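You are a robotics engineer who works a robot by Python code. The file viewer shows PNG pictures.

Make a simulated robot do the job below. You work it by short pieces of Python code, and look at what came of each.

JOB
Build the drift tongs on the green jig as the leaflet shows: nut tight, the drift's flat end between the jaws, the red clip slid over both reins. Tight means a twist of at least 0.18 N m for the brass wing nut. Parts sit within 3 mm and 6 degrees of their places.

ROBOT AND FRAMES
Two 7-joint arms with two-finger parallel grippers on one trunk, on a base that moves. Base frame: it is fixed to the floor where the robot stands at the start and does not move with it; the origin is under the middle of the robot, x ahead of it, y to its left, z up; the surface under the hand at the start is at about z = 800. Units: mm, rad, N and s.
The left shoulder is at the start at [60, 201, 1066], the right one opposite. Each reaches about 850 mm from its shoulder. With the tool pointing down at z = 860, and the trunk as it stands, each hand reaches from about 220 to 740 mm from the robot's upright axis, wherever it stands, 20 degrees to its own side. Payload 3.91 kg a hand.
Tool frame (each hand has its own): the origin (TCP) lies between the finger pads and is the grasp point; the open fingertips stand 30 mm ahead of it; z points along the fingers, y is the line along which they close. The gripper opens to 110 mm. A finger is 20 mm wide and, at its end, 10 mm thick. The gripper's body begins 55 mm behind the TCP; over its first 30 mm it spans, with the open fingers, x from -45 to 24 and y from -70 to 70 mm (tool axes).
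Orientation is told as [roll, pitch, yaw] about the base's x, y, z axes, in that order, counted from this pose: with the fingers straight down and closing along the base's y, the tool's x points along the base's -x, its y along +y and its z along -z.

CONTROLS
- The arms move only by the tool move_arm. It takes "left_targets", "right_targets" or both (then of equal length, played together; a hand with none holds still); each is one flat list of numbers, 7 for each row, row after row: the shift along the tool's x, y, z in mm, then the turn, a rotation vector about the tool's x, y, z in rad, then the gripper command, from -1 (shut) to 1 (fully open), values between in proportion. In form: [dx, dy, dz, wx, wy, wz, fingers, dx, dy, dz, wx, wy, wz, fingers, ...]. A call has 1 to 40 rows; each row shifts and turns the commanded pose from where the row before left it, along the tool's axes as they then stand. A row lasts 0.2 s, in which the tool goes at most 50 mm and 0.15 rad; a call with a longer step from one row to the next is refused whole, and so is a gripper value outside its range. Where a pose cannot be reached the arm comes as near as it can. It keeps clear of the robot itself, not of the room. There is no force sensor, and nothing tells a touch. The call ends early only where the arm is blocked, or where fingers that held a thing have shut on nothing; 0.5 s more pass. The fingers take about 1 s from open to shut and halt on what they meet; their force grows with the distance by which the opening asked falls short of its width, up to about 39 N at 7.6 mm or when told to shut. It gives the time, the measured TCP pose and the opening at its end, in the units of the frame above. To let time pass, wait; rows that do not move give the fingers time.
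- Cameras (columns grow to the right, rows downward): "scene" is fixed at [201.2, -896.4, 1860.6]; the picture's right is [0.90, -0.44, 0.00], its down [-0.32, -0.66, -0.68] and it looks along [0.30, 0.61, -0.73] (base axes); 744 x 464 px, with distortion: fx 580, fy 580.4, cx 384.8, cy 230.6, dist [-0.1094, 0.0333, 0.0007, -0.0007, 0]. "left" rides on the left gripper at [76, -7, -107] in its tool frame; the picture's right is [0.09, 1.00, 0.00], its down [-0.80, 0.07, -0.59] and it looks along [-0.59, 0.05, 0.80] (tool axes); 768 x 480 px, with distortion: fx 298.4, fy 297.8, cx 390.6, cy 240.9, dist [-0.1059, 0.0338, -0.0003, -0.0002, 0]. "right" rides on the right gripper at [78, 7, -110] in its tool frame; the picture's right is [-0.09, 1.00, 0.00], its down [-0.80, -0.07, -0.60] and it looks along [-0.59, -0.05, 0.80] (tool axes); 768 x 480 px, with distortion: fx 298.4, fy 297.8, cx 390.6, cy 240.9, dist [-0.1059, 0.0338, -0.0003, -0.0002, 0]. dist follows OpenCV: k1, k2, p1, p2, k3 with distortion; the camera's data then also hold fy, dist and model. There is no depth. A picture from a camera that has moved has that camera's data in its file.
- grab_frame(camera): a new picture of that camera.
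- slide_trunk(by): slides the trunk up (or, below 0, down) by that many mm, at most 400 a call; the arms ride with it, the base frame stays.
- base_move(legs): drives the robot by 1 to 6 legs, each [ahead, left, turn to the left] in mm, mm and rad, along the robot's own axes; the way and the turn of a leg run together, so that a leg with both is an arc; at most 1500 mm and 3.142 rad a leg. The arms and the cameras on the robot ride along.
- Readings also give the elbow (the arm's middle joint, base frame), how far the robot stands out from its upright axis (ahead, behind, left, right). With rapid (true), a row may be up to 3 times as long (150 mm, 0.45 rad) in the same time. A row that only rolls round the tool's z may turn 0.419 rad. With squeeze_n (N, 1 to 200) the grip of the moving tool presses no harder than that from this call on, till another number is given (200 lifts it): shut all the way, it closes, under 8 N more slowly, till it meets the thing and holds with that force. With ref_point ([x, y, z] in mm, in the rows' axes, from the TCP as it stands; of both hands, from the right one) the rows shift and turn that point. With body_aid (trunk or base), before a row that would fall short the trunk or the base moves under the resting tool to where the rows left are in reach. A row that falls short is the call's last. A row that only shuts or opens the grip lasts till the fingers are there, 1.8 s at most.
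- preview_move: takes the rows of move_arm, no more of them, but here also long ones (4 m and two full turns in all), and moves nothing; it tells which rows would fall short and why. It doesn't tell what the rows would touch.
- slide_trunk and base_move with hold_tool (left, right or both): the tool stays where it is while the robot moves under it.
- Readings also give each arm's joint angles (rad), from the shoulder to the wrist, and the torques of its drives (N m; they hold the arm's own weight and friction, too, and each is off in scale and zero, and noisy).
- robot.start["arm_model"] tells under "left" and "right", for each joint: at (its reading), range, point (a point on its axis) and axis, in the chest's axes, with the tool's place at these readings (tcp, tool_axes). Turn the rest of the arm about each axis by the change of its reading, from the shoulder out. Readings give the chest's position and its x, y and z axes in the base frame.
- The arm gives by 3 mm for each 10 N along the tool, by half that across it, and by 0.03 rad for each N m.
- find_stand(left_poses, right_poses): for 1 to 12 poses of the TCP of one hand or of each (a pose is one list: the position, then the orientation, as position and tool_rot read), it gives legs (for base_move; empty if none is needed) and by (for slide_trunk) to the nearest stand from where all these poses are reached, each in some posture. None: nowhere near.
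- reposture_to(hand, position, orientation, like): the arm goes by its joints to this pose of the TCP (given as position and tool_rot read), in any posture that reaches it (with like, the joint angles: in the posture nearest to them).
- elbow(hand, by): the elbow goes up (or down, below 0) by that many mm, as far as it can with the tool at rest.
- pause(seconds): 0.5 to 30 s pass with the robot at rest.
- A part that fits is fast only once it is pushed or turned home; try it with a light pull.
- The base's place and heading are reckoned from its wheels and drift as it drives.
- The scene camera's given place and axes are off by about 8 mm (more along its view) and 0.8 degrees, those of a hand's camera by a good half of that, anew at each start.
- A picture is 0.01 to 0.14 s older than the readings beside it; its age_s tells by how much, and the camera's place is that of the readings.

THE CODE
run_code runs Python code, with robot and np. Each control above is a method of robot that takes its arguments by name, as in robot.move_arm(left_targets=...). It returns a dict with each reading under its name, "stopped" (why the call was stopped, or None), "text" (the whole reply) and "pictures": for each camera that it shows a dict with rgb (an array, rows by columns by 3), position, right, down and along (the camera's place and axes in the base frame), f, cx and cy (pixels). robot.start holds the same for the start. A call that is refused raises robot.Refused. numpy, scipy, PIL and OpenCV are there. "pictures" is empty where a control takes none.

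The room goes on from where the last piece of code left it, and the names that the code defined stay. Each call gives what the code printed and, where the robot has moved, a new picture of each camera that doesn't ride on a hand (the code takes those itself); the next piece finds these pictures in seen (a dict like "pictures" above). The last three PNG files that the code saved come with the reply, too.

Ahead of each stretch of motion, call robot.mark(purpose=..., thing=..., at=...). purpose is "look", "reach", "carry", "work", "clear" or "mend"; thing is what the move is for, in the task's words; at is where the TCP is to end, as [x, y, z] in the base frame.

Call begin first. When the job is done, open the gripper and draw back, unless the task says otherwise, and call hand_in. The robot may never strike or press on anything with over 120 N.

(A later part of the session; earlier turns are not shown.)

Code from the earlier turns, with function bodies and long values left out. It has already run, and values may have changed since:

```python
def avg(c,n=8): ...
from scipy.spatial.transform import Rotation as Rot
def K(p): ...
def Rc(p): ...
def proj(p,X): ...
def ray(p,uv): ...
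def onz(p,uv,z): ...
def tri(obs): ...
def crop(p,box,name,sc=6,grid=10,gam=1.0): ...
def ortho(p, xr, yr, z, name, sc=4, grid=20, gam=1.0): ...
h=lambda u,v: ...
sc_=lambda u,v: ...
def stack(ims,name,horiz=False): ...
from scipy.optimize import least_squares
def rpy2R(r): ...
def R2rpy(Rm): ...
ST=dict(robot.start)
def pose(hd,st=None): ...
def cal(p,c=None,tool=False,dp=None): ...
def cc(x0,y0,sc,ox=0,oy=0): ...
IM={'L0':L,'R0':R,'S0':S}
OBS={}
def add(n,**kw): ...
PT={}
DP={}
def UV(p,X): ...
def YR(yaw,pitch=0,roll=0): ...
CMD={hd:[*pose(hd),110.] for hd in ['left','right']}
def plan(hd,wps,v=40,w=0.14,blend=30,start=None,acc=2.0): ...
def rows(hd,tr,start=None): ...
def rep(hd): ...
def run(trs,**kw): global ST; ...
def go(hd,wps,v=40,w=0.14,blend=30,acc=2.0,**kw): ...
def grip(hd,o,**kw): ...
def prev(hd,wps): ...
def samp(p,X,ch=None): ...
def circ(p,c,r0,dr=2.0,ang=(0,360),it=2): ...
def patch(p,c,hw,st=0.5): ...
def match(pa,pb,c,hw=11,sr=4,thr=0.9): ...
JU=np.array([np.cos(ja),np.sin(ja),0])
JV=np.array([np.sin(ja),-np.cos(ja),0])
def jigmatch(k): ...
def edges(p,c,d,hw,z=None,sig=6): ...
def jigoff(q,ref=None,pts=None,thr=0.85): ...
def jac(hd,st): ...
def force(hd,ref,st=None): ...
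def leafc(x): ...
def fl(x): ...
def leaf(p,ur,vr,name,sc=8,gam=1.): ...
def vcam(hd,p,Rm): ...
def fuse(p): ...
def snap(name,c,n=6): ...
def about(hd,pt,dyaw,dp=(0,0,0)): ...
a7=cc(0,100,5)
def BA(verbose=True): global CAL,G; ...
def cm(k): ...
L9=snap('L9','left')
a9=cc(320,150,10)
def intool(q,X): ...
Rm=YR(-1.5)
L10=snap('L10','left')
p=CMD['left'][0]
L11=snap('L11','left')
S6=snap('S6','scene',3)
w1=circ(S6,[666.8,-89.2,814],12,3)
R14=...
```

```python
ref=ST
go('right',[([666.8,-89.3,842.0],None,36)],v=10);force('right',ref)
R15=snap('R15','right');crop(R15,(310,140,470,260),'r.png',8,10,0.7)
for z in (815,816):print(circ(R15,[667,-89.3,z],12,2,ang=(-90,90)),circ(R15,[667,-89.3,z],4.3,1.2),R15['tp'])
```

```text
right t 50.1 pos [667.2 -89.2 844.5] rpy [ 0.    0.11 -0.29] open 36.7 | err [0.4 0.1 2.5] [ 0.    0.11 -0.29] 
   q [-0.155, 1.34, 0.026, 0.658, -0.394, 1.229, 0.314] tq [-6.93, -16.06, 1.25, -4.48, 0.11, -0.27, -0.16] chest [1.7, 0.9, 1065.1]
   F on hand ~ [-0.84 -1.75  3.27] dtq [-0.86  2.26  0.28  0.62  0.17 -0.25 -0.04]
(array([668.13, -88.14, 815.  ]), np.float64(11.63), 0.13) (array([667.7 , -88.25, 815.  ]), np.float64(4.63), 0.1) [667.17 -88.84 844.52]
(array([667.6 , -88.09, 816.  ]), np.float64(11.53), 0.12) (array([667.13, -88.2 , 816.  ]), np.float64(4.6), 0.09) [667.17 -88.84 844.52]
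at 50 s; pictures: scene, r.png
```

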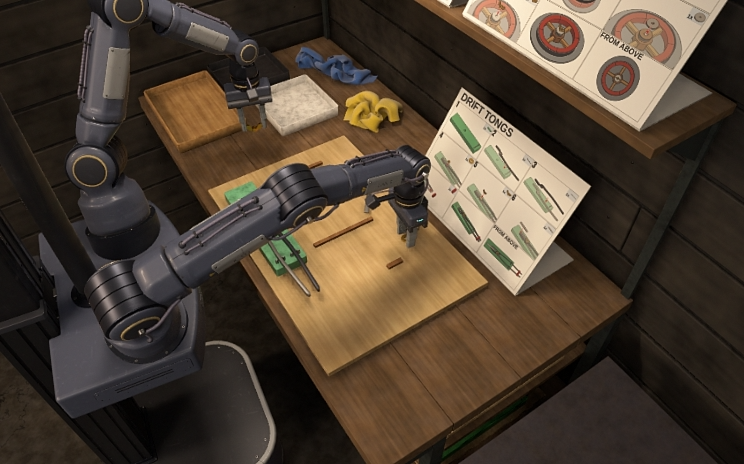

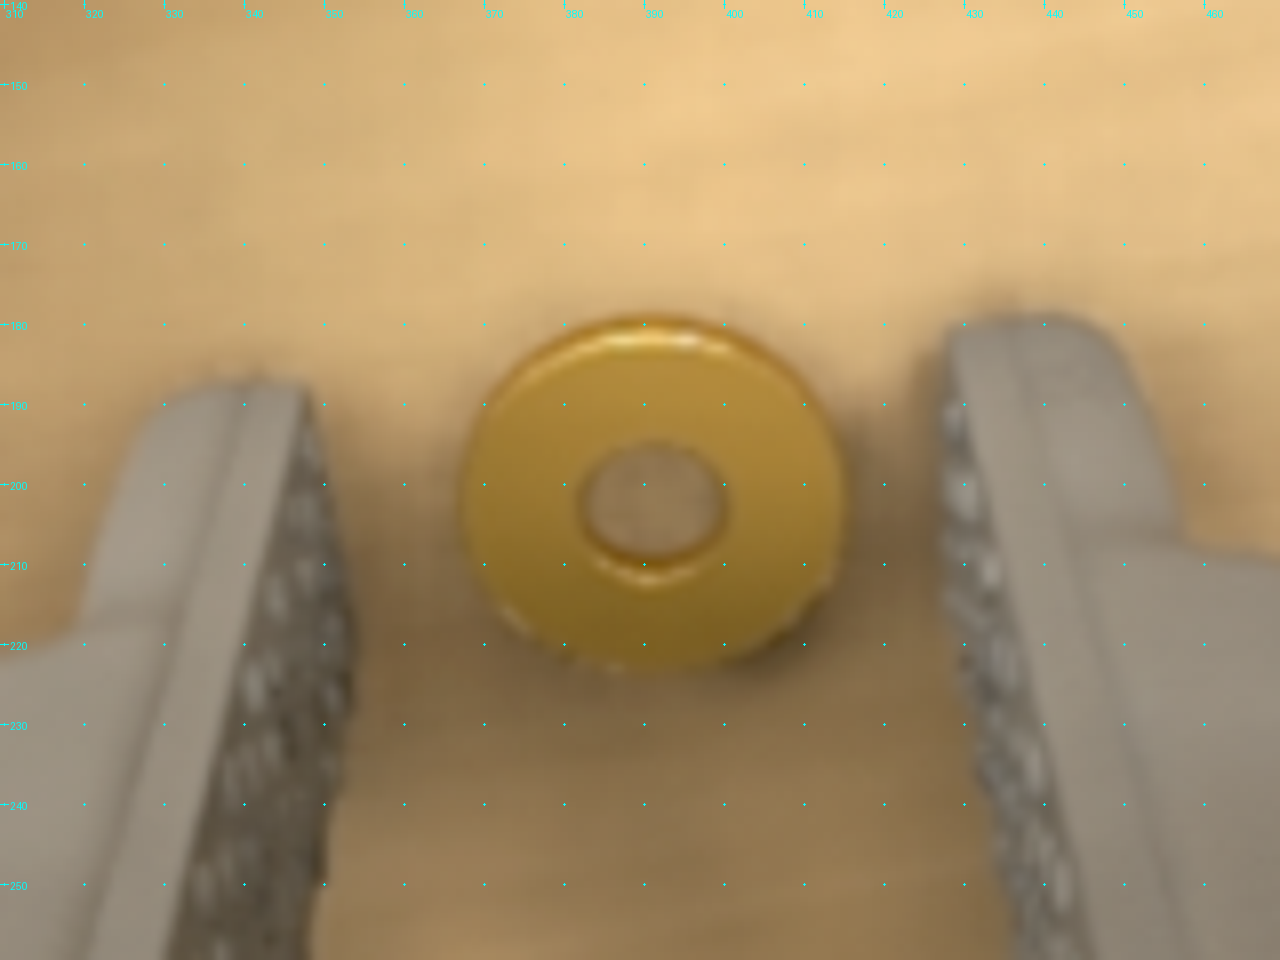

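```python
a=cc(200,0,4)
def hgt(q,top,bot,z):
    X=onz(q,top,z);d=ray(q,bot);t=((X-q['position'])[:2]@d[:2])/(d[:2]@d[:2]);return X,(q['position']+t*d)[2]
print(hgt(R14,a(140,96),a(167,98),821.1),hgt(R14,a(296,472),a(314,456),821.1),hgt(R14,a(1500,331),a(1468,316),820.2))
print(hgt(cm('L7'),a7(641,359),a7(665,345),821.1),hgt(cm('L8'),h(358,271),h(372,264),821.1))
add('bn',R14=a(91,112));add('bf',R14=a(254,485));add('s1f',R14=a(1543,323))
print([tri([(cm(k),u_) for k,u_ in OBS[n].items()]) for n in ['bn','bf','s1f']])
```

```text
(array([ 586.9 , -145.01,  821.1 ]), np.float64(814.4650694825267)) (array([ 625.75, -140.14,  821.1 ]), np.float64(813.8171232382988)) (array([622.6 ,   0.18, 820.2 ]), np.float64(812.2127518939378))
(array([ 624.69, -140.79,  821.1 ]), np.float64(813.5995139520383)) (array([ 625.02, -141.  ,  821.1 ]), np.float64(813.8665498747968))
[(array([ 586.57, -150.71,  821.17]), [array([0.1, 0.8]), array([-0.4, -0.6]), array([-0.1,  0.2]), array([0.6, 0.6]), array([-1.2, -2.8])]), (array([ 625.68, -145.82,  821.02]), [array([0.1, 0.1]), array([-0. ,  0.2]), array([0.3, 0.3]), array([0.3, 0.1]), array([ 0.2, -0.5]), array([-0.8, -1.9])]), (array([620.2 ,   3.73, 821.37]), [array([0.5, 0.4]), array([0.1, 0. ]), array([ 0.4, -0. ]), array([-0.4,  0.4]), array([ 0.4, -0.3]), array([-0.5, -3.8])])]
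at 50 s; pictures: none, as the robot has not moved
```

```python
grip('right',0,squeeze_n=15)
R16=snap('R16','right')
im1=crop(R16,(330,150,450,250),None,7,10,0.7);im1.save('r.png')
if 20<ST['right_opening']<26:
    robot.mark(purpose='carry',thing='brass washer',at=[366.5,101.5,881])
    p=CMD['right'][0]
    go('right',[([p[0],p[1],905],None,None),([366.3,101.3,920],YR(8),None),([366.3,101.3,893],None,None)],v=36,blend=20)
    R17=snap('R17','right');L12=snap('L12','left')
    stack([im1,crop(R17,(330,150,450,250),None,7,10,0.7)],'r.png',True)
    crop(R17,(0,0,768,310),'s.png',2,50,0.7)
```

```text
right t 51.5 pos [667.  -88.2 844.6] rpy [ 0.    0.   -0.29] open 23.2 | err [0.2 1.1 2.6] [ 0.    0.   -0.29] 
   q [-0.157, 1.342, 0.026, 0.654, -0.394, 1.229, 0.316] tq [-5.88, -15.77, 0.15, -4.03, -0.32, -0.09, -0.11] chest [2.6, 0.4, 1066.0]
right t 54.9 pos [366.3 102.8 893.8] rpy [0.17 0.06 7.79] open 23.2 | err [0.  1.5 0.8] [ 0.16  0.08 -0.21] 
   q [-0.705, 0.939, 0.091, 1.693, -0.449, 0.813, 0.993] tq [-2.95, -13.32, 1.44, -3.41, -0.13, -0.02, -0.13] chest [2.7, 1.1, 1066.6]
at 55 s; pictures: scene, r.png, s.png
```

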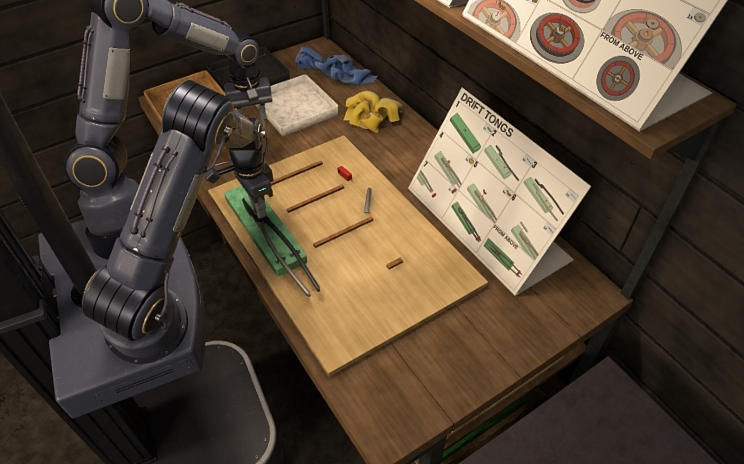

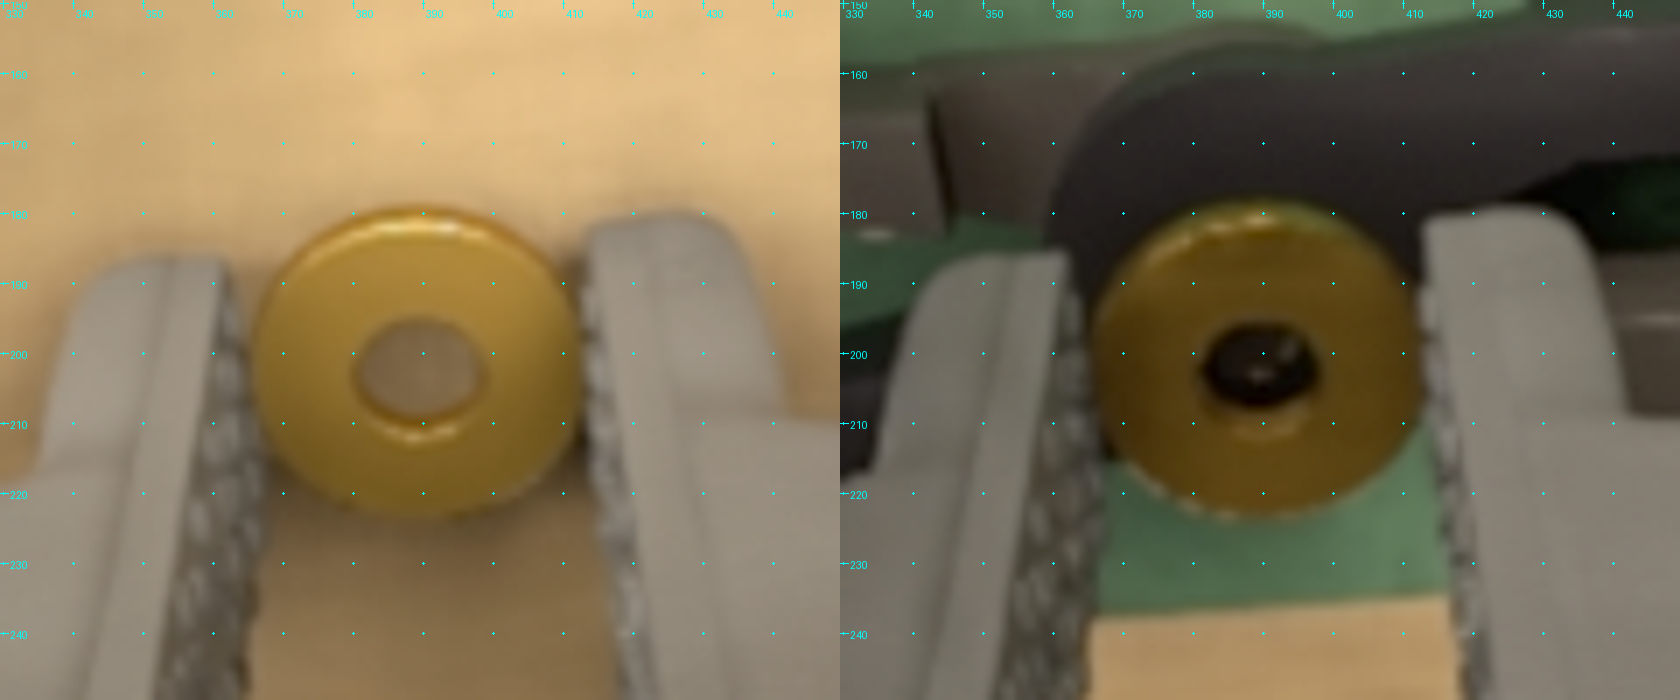

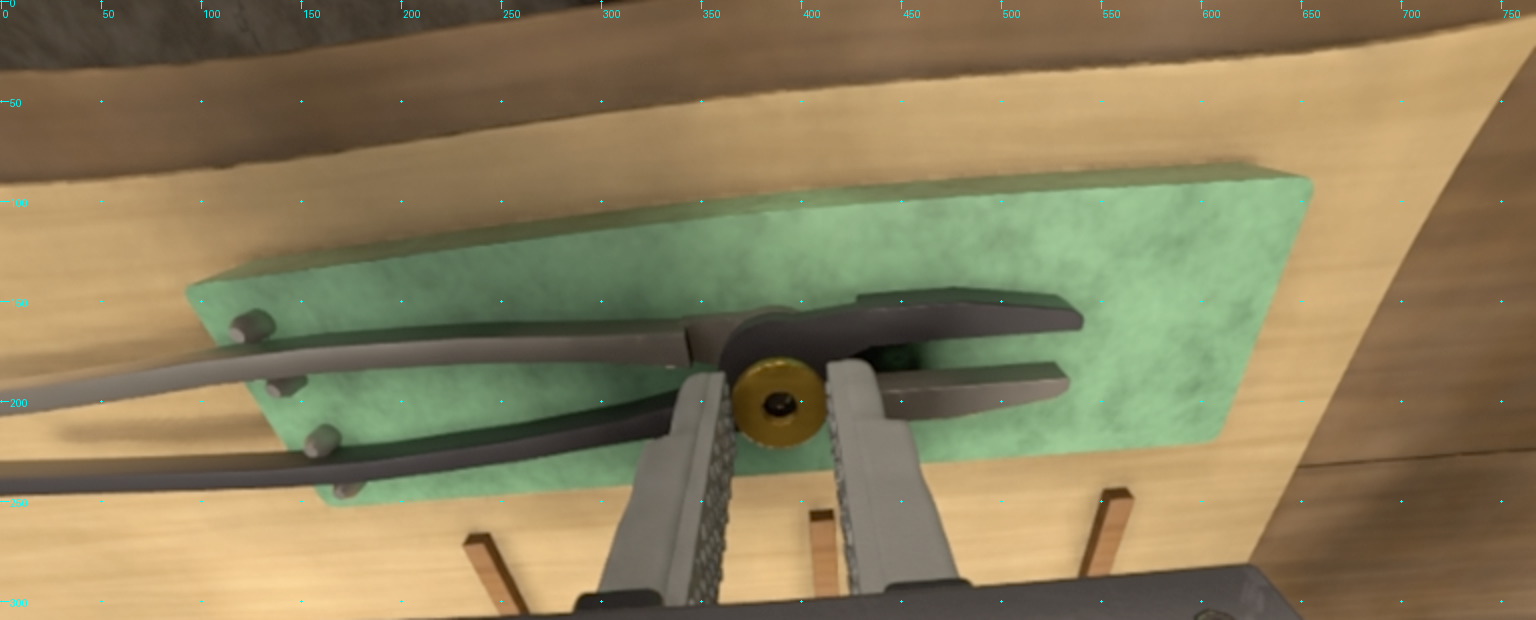

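```python
def resect(k,refs=('L0',),extra=(),thr=0.85,verbose=True):
    DP.pop(k,None)
    for it in range(2):
        q=cm(k);Xs=[];U=[]
        for a_ in range(-130,126,15):
            for b_ in (-27,-14,0,14,27):
                c=PT['hole']+a_*JU+b_*JV
                for rf in refs:
                    m=match(cm(rf),q,c,7,3 if it==0 else 1.5,thr)
                    if m is not None: Xs.append(c);U.append(proj(q,m));break
        n=len(Xs)
        for nm,uv in extra: Xs.append(PT[nm]);U.append(uv)
        if not Xs: print('no match');return cm(k)
        Xs=np.array(Xs);U=np.array(U)
        so=least_squares(lambda d:np.r_[(proj(cal(IM[k],dp=d),Xs)-U).ravel()/.4,d/np.r_[[.6]*3,[.002]*3]],np.zeros(6),x_scale=np.r_[[1]*3,[.003]*3],loss='soft_l1',f_scale=2);DP[k]=so.x
    if verbose: print(k,n,'dp',so.x[:3],np.degrees(so.x[3:]),'rms px',(so.fun[:-6].std()*.4).round(2))
    return cm(k)
for k in ['R9','R10','R11','R12']:
    q=resect(k);print(circ(q,[366.6,101.3,858.6],3.1,1.2))
q=resect('L6');print(circ(q,[366.6,101.3,858.6],3.1,1.2))
R17=resect('R17',extra=[('pin0',h(240,334)),('pin2',h(315,449)),('s2n',h(822,521)),('s3n',h(1120,499)),('s1n',h(476,544))])
print(circ(R17,[366.5,101.5,850.5],16,1.5,ang=(200,270)))
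T17=cal(IM['R16'],tool=True)
for z in (27,27.5,28):print(circ(T17,[0,0,z],12,1.5,ang=(110,250)),circ(T17,[0,0,z],4.4,1,ang=(-80,80)))
print(circ(T17,[0,0,30],12,1.5,ang=(-60,60)))
ortho(R17,(335,400),(50,200),850.5,'r.png',11,10,0.5)
```

```text
no match
(array([366.81, 101.14, 858.6 ]), np.float64(3.13), 0.01)
no match
(array([367.04, 101.25, 858.6 ]), np.float64(3.12), 0.05)
no match
(array([366.85, 101.36, 858.6 ]), np.float64(3.11), 0.01)
no match
(array([366.76, 101.39, 858.6 ]), np.float64(3.1), 0.01)
L6 2 dp [-0.    0.91  0.04] [ 0.01 -0.01  0.02] rms px 0.28
(array([367.21, 101.52, 858.6 ]), np.float64(3.03), 0.0)
R17 20 dp [-0.91 -0.84 -0.19] [-0.19  0.15 -0.07] rms px 0.41
(array([363.3 ,  98.41, 850.5 ]), np.float64(12.09), 0.11)
(array([ 1.13,  0.22, 27.  ]), np.float64(12.06), 0.11) (array([ 0.49,  0.  , 27.  ]), np.float64(4.73), 0.05)
(array([ 0.83,  0.18, 27.5 ]), np.float64(12.09), 0.11) (array([ 0.24, -0.01, 27.5 ]), np.float64(4.73), 0.04)
(array([ 0.55,  0.15, 28.  ]), np.float64(12.14), 0.11) (array([-0.03, -0.05, 28.  ]), np.float64(4.74), 0.03)
(array([-0.18, -0.17, 30.  ]), np.float64(12.25), 0.12)
at 55 s; pictures: r.png
```

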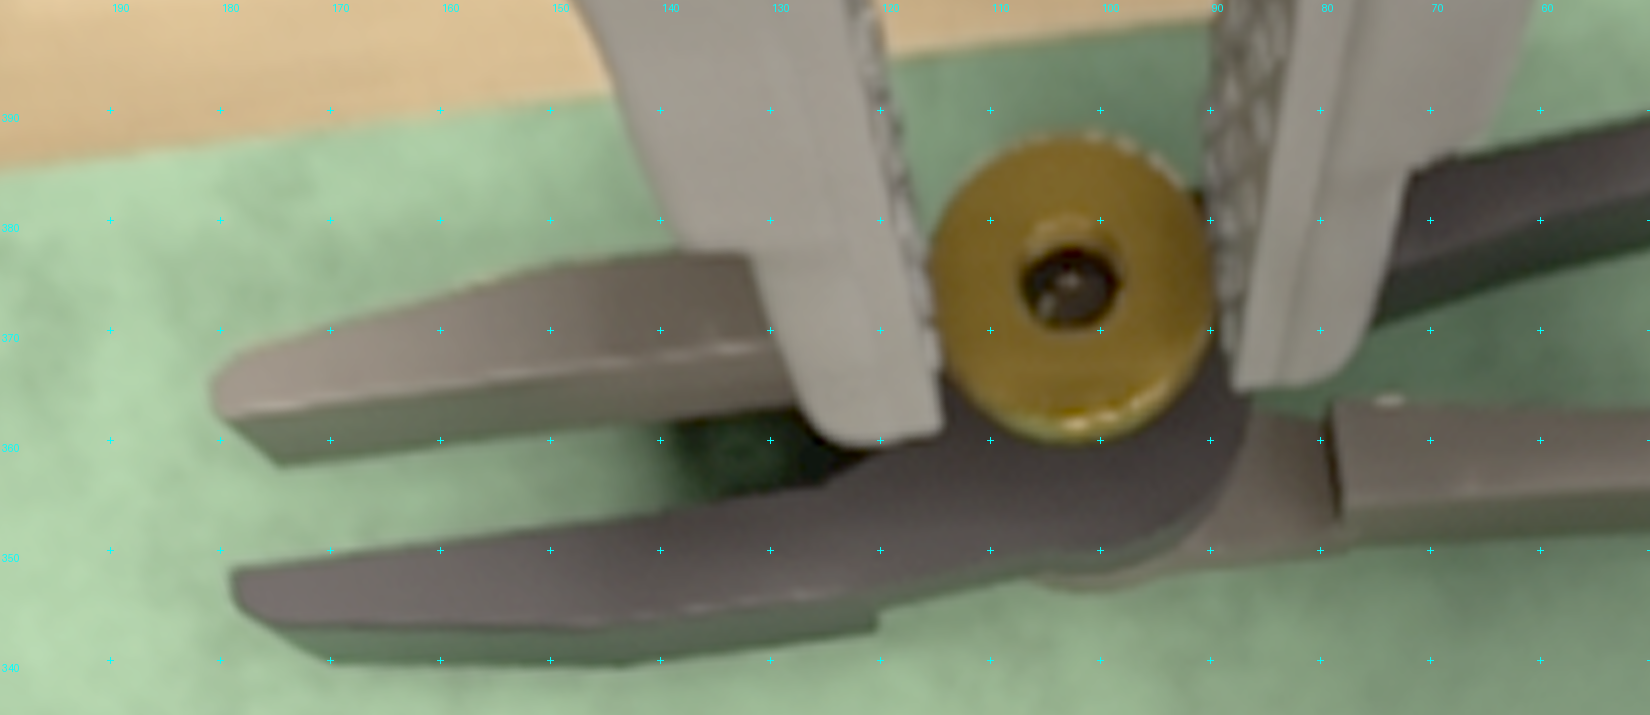

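```python
def tpose(k):
    d=DP.get(k,np.zeros(6));return IM[k]['tp']+d[:3],Rot.from_rotvec(d[3:]).as_matrix()@IM[k]['tR']
tp,tR=tpose('R17');wc=tp+tR@[0.3,0,29];d=np.array([366.4,101.8,0])-wc;d[2]=0;print(wc,d)
ref=ST
go('right',[(CMD['right'][0]+d+[0,0,-2.5],None,None),(CMD['right'][0]+d+[0,0,-8.5],None,None)],v=3.5,blend=1);force('right',ref)
R18=snap('R18','right');crop(R18,(330,150,450,250),'r.png',10,10,0.55);print(R18['tp'])
```

```text
[365.62 102.44 865.16] [ 0.78 -0.64  0.  ]
right t 56.0 pos [366.8 101.8 886.4] rpy [0.29 0.06 7.79] open 23.2 | err [-0.28  1.14  1.9 ] [ 0.28  0.1  -0.21] 
   q [-0.702, 0.949, 0.086, 1.7, -0.454, 0.792, 0.993] tq [-2.36, -12.51, 1.17, -2.98, -0.21, 0.18, -0.22] chest [2.6, 1.2, 1066.6]
   F on hand ~ [-0.07  0.96  1.62] dtq [ 0.59  0.81 -0.27  0.43 -0.08  0.2  -0.09]
[366.62 102.34 886.59]
at 56 s; pictures: scene, r.png
```

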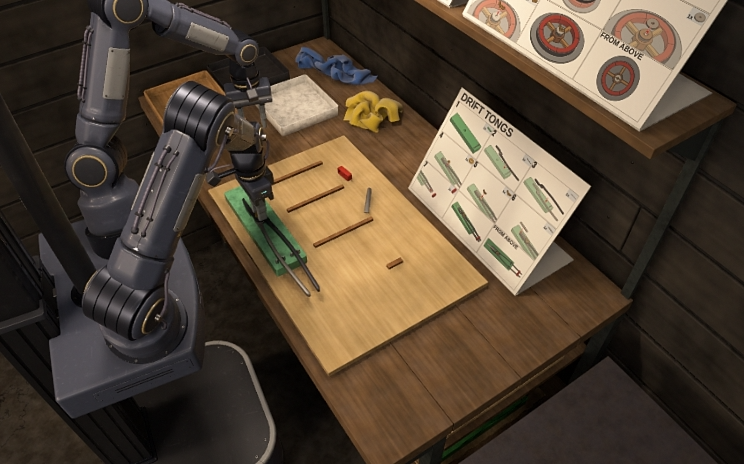

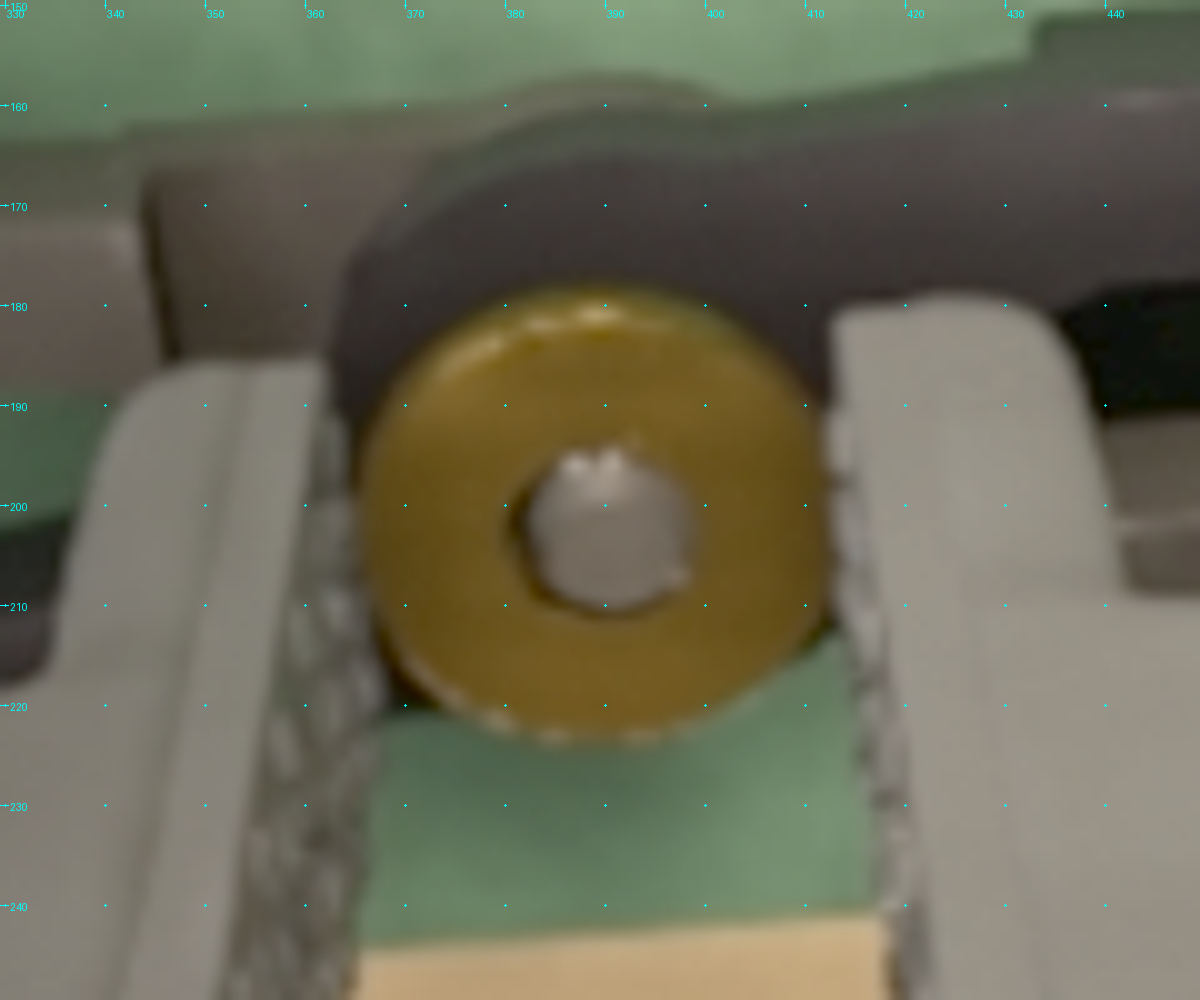

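```python
ref=ST
go('right',[(CMD['right'][0]+[0,0.3,-7.5],None,None)],v=5);force('right',ref)
R19=snap('R19','right');crop(R19,(330,150,450,250),'r.png',10,10,0.55);print(R19['tp'])
```

```text
right t 57.0 pos [366.6 102.3 882.3] rpy [ 0.11 -0.06  7.68] open 23.2 | err [-0.48  1.34  5.3 ] [ 0.12 -0.04 -0.32] 
   q [-0.705, 0.963, 0.079, 1.698, -0.457, 0.784, 0.998] tq [-2.69, -7.95, 1.28, -2.17, 0.09, -0.44, -0.22] chest [2.3, 0.8, 1066.8]
   F on hand ~ [ 0.24 -3.81 10.46] dtq [-0.33  4.56  0.11  0.81  0.3  -0.62  0.  ]
[367.21 102.31 882.23]
at 57 s; pictures: scene, r.png
```

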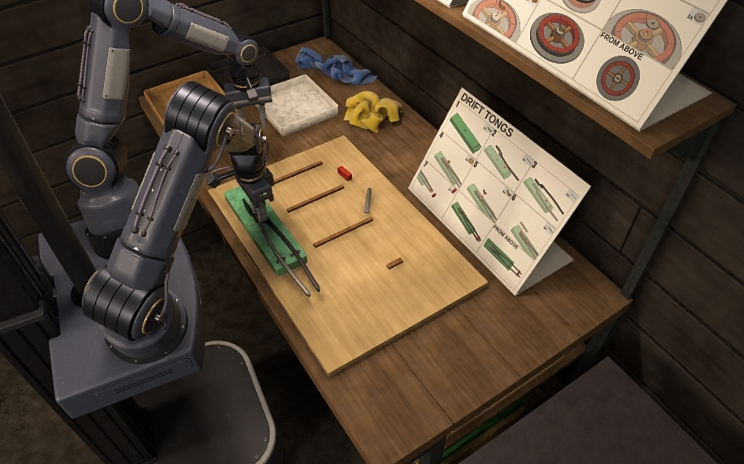

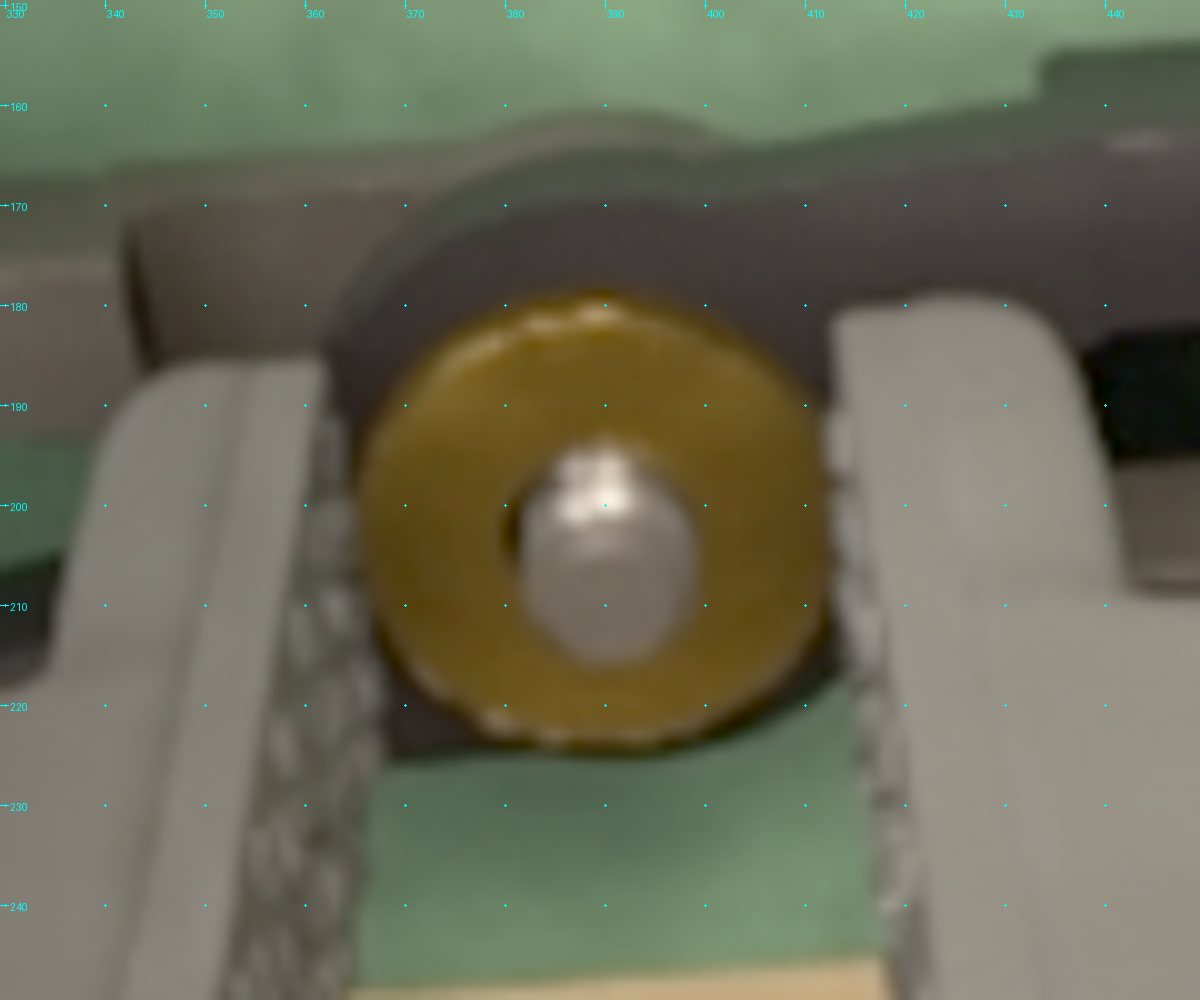

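```python
robot.mark(purpose='clear',thing='brass washer',at=[390,-350,980])
p0=CMD['right'][0].copy();Rm=CMD['right'][1]
run({'right':[(p0+[0,0,3],Rm,0),(p0+[0,0,6],Rm,0),(p0+[0,0,6],Rm,36)]})
R20=snap('R20','right')
go('right',[([p0[0],p0[1],930],None,40),([390,-350,980],None,60)],v=46,blend=20)
R21=snap('R21','right');S7=snap('S7','scene',3)
T11=cal(IM['L11'],tool=True);a11=cc(320,150,8)
for z in (31,32,33):print(onz(T11,a11(583,468),z),onz(T11,a11(363,522),z-10.5),onz(T11,a11(800,557),z-10.5))
prev('left',[([366.6,101.5,930],YR(110),None),([366.6,101.5,904],None,None)])
prev('left',[([366.6,101.5,930],YR(110),None),([366.6,101.5,900],None,None),(None,YR(0),None),(None,YR(-110),None),(None,YR(-215),None)])
stack([crop(R20,(330,150,450,250),None,7,10,0.55),crop(S7,(220,180,330,305),None,7,20)],'r.png',True)
```

```text
right t 58.1 pos [366.6 101.  884.8] rpy [0.11 0.06 7.79] open 36.1 | err [-0.48  0.04  1.8 ] [ 0.11  0.07 -0.21] 
   q [-0.703, 0.955, 0.082, 1.698, -0.454, 0.791, 0.995] tq [-3.48, -12.65, 1.74, -3.63, -0.02, 0.01, -0.18] chest [2.7, 1.1, 1066.5]
right t 61.7 pos [ 388.2 -351.2  980.3] rpy [ 0.06 -0.23  8.02] open 61.2 | err [-1.8 -1.2  0.3] [ 0.09 -0.22  0.02] 
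   q [0.175, 0.227, -0.138, 1.902, -0.375, 0.935, -0.237] tq [-2.47, -7.85, 1.56, -4.08, -0.05, 0.03, -0.14] chest [2.2, 0.4, 1066.2]
[-0.78  0.07 31.  ] [ -0.22 -14.83  20.5 ] [-0.39 14.7  20.5 ]
[-1.35  0.12 32.  ] [ -0.83 -14.87  21.5 ] [-1.   14.87 21.5 ]
[-1.92  0.18 33.  ] [ -1.44 -14.92  22.5 ] [-1.61 15.04 22.5 ]
every row is in reach
every row is in reach
at 62 s; pictures: scene, r.png
```

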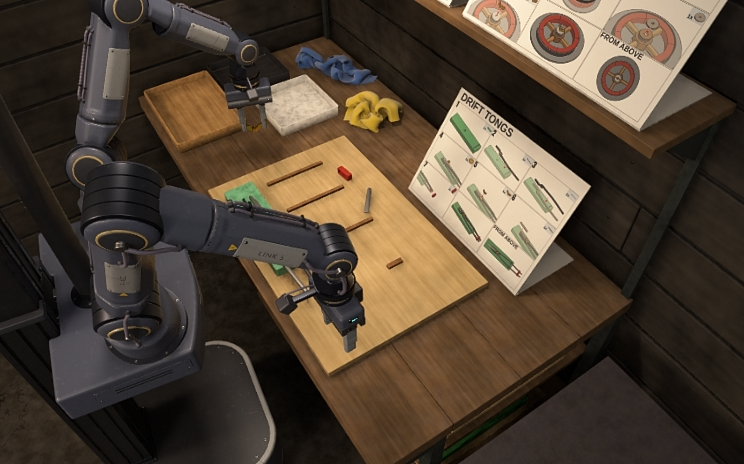

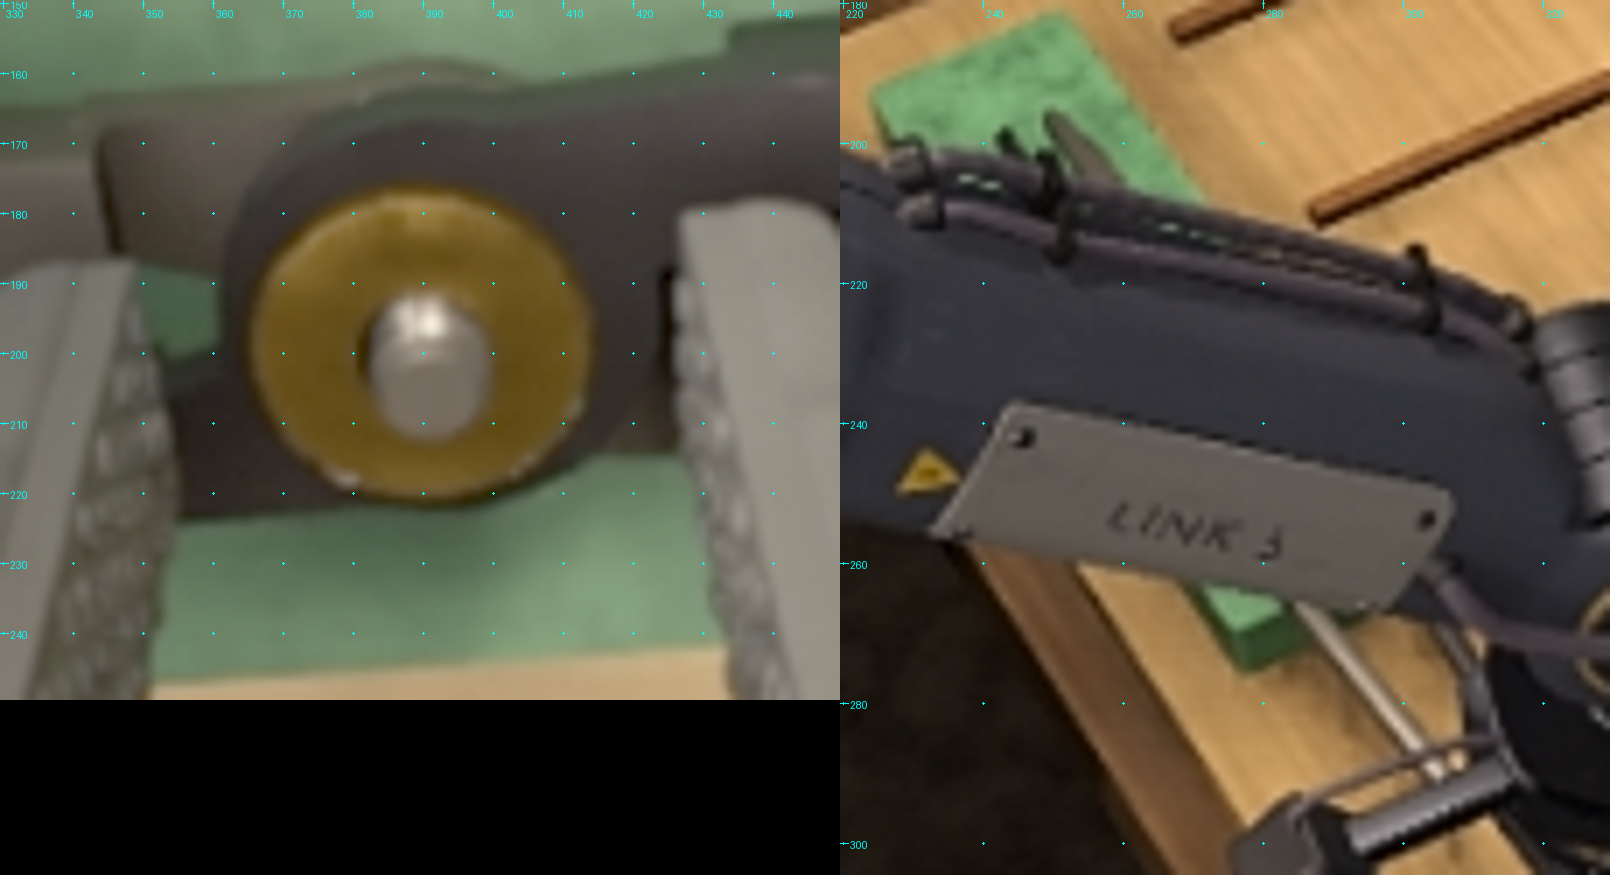

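```python
nutT=np.array([-1.3,0.1,39.9]);stud=np.array([366.8,101.5,859.])
t=stud-YR(110)@nutT;print(t)
robot.mark(purpose='carry',thing='brass wing nut',at=t.tolist())
go('left',[([t[0],t[1],928],YR(110),None),([t[0],t[1],903.5],None,None)],v=32,blend=20)
L13=snap('L13','left');L13=resect('L13',refs=('L0','R17'))
crop(L13,(200,0,600,300),'l.png',4,20,0.6);crop(L13,(330,150,450,250),'r.png',10,10,0.55)
print(tpose('L13')[0])
for z in (39.4,39.9,40.4):print(circ(T11,[-1.3,0.1,z],7.5,1.2,ang=(-65,65)))
print(circ(T11,[-1.3,0.1,32],7.5,1.2,ang=(125,235)))
```

```text
[367.34 100.31 898.9 ]
left t 64.9 pos [367.6 100.  905.1] rpy [  0.11  -0.17 109.78] open 40.3 | err [ 0.26 -0.31  1.6 ] [ 0.12  0.17 -0.22] 
   q [-0.876, 0.677, -0.66, 2.094, 0.106, 0.599, 2.136] tq [-4.55, -10.51, 0.63, -4.17, 0.04, -0.03, -0.01] chest [1.3, -1.6, 1065.9]
L13 4 dp [ 1.37 -0.49  0.07] [-0.01 -0.03  0.12] rms px 0.3
[368.48  99.67 905.24]
(array([-0.69,  0.37, 39.4 ]), np.float64(7.41), 0.03)
(array([-0.96,  0.39, 39.9 ]), np.float64(7.43), 0.05)
(array([-1.22,  0.43, 40.4 ]), np.float64(7.45), 0.05)
(array([-2.01,  0.24, 32.  ]), np.float64(6.95), 0.08)
at 65 s; pictures: scene, l.png, r.png
```

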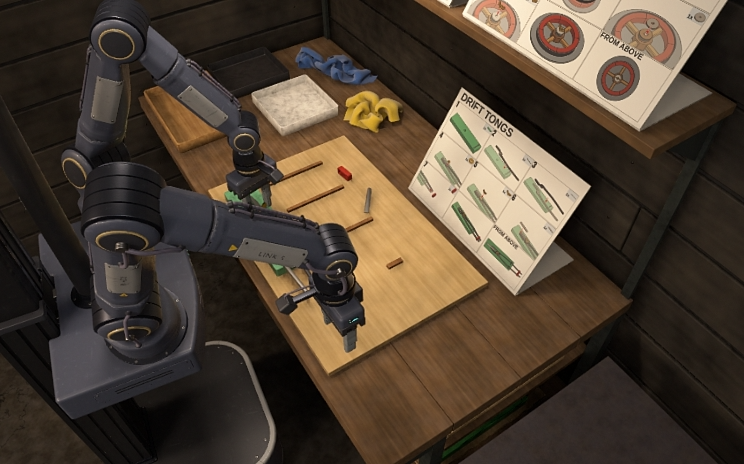

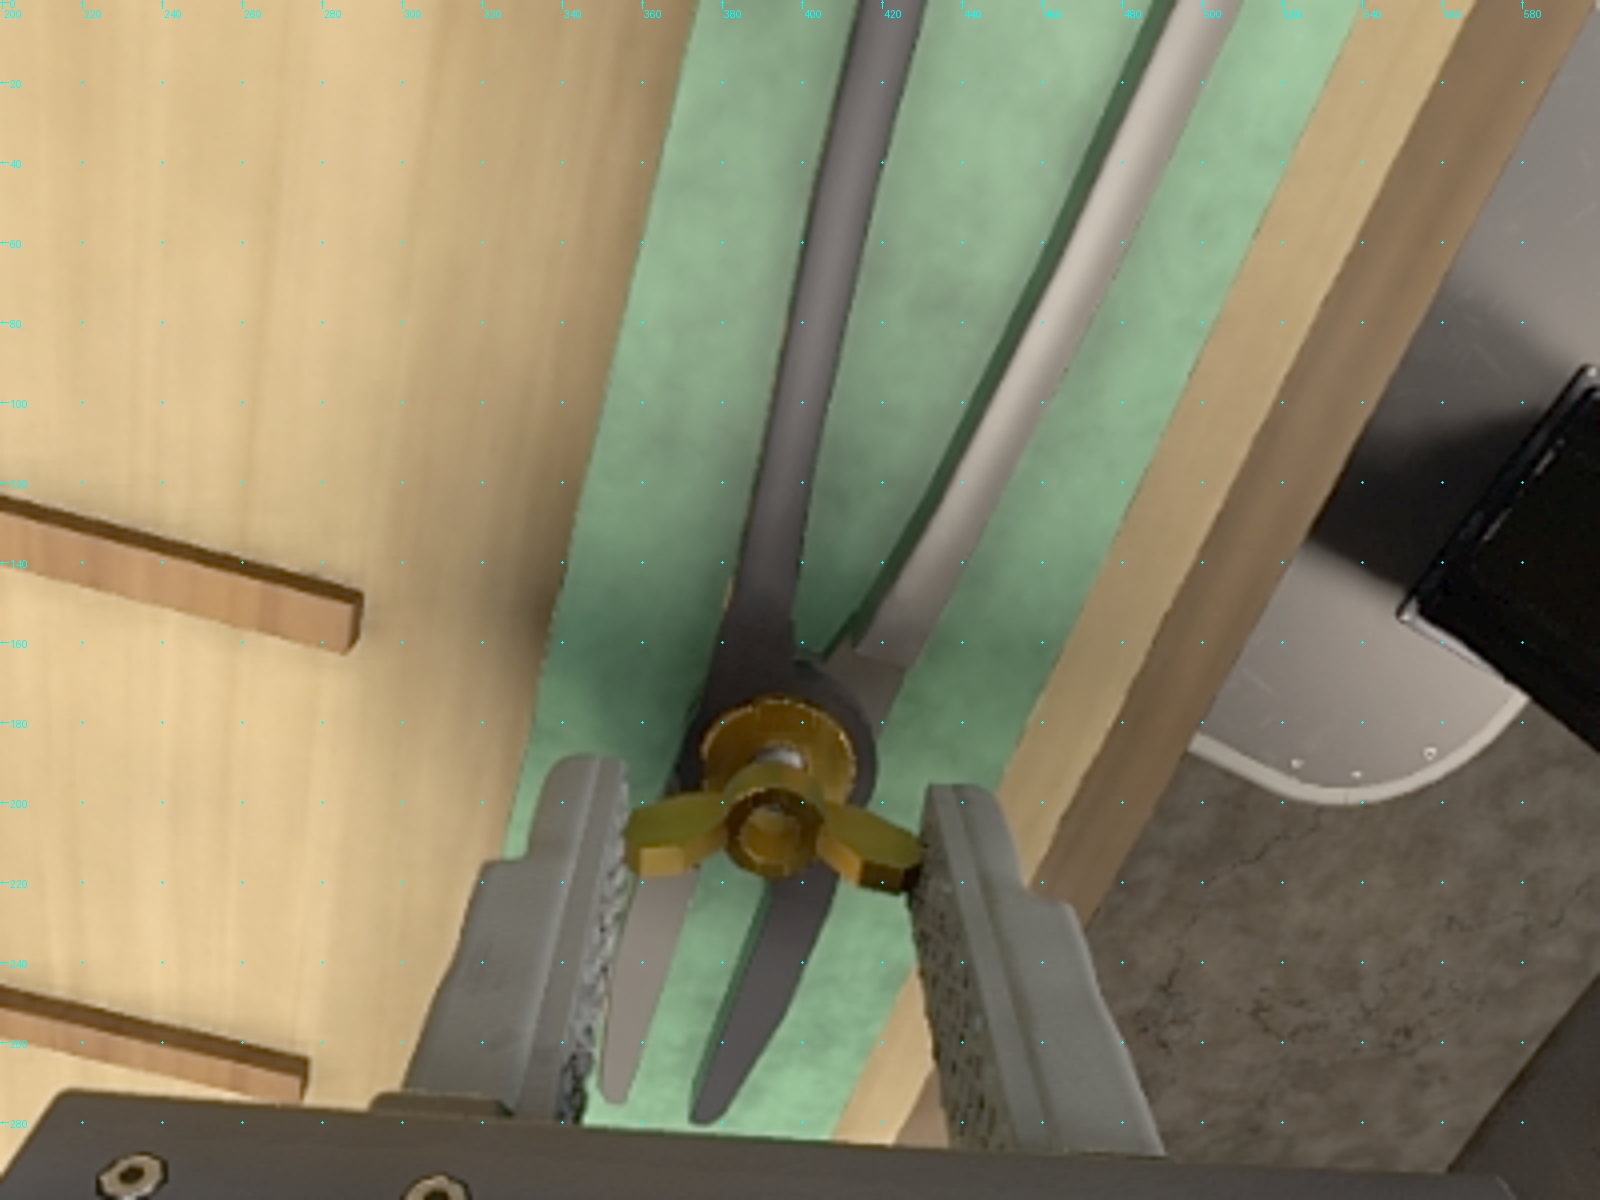

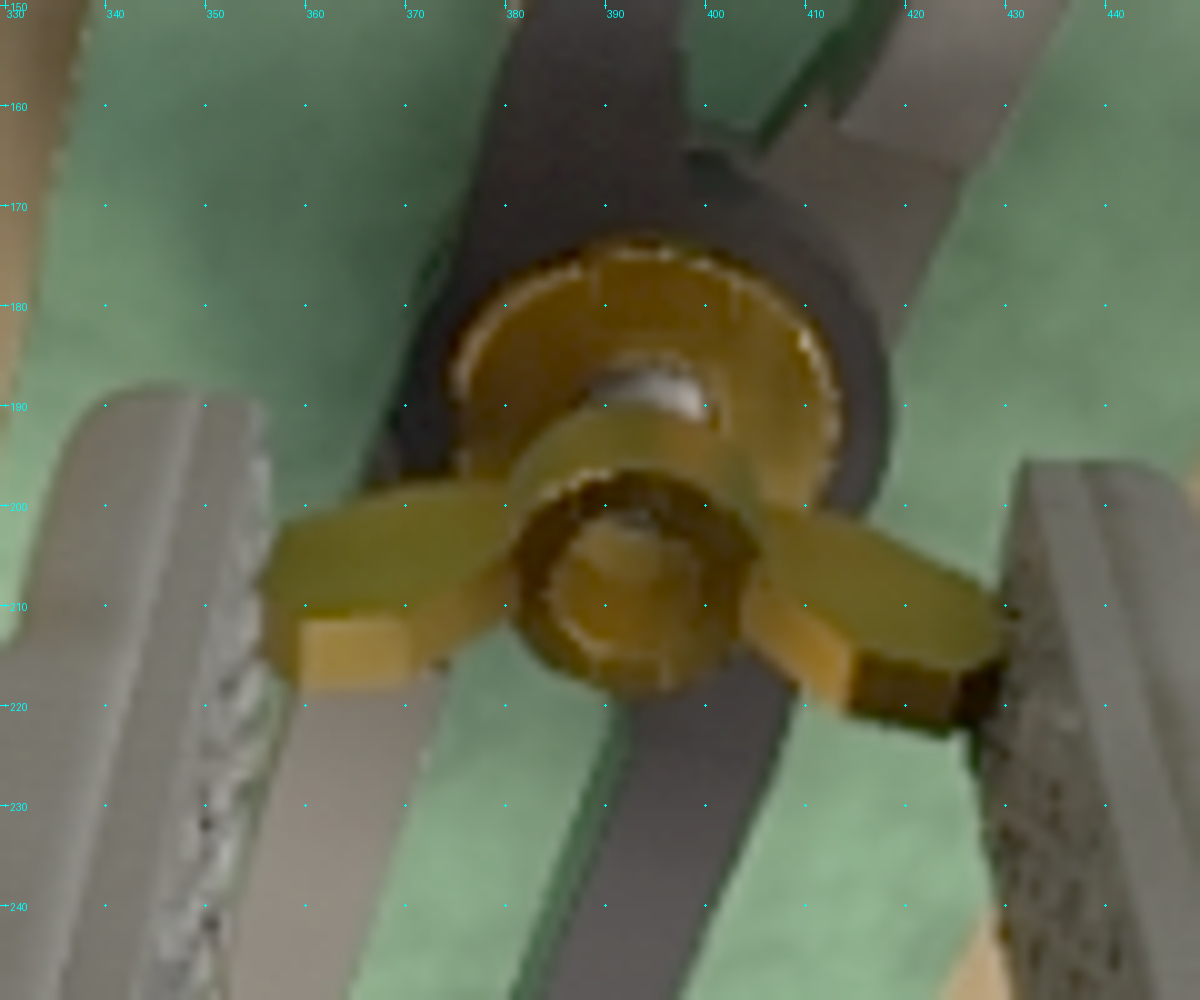

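```python
T13=cal(IM['L13'],tool=True);zt=905.2
print('washer bottom near',circ(T13,[-1,0.5,zt-851.2],12,1.5,ang=(-70,70)))
print('washer rim',circ(T13,[-1,0.5,zt-853.5],12,1.5,ang=(-100,100)))
print('stud near',onz(T13,(394.5,186.3),zt-853.5),'stud far',onz(T13,(393.5,202.2),zt-859))
print('nut',circ(T13,[-1.3,0.1,39.9],7.5,1.0,ang=(-65,65)),onz(T13,(392.4,207.8),32))
ortho(T13,(-25,25),(-30,30),zt-853.5,'l.png',20,5,0.55)
T20=cal(IM['R20'],tool=True);print(IM['R20']['tp'],IM['R19']['tp'])
ortho(cal(IM['R19'],tool=True),(-25,25),(-30,30),28,'r.png',20,5,0.55)
```

```text
washer bottom near (array([-2.87,  1.15, 54.  ]), np.float64(12.7), 0.09)
washer rim (array([-1.45,  1.06, 51.7 ]), np.float64(12.33), 0.1)
stud near [ 2.92  1.16 51.7 ] stud far [-5.26  1.26 46.2 ]
nut (array([-1.49,  0.46, 39.9 ]), np.float64(7.85), 0.08) [-1.22  0.13 32.  ]
[366.55 101.53 885.05] [367.21 102.31 882.23]
at 65 s; pictures: l.png, r.png
```

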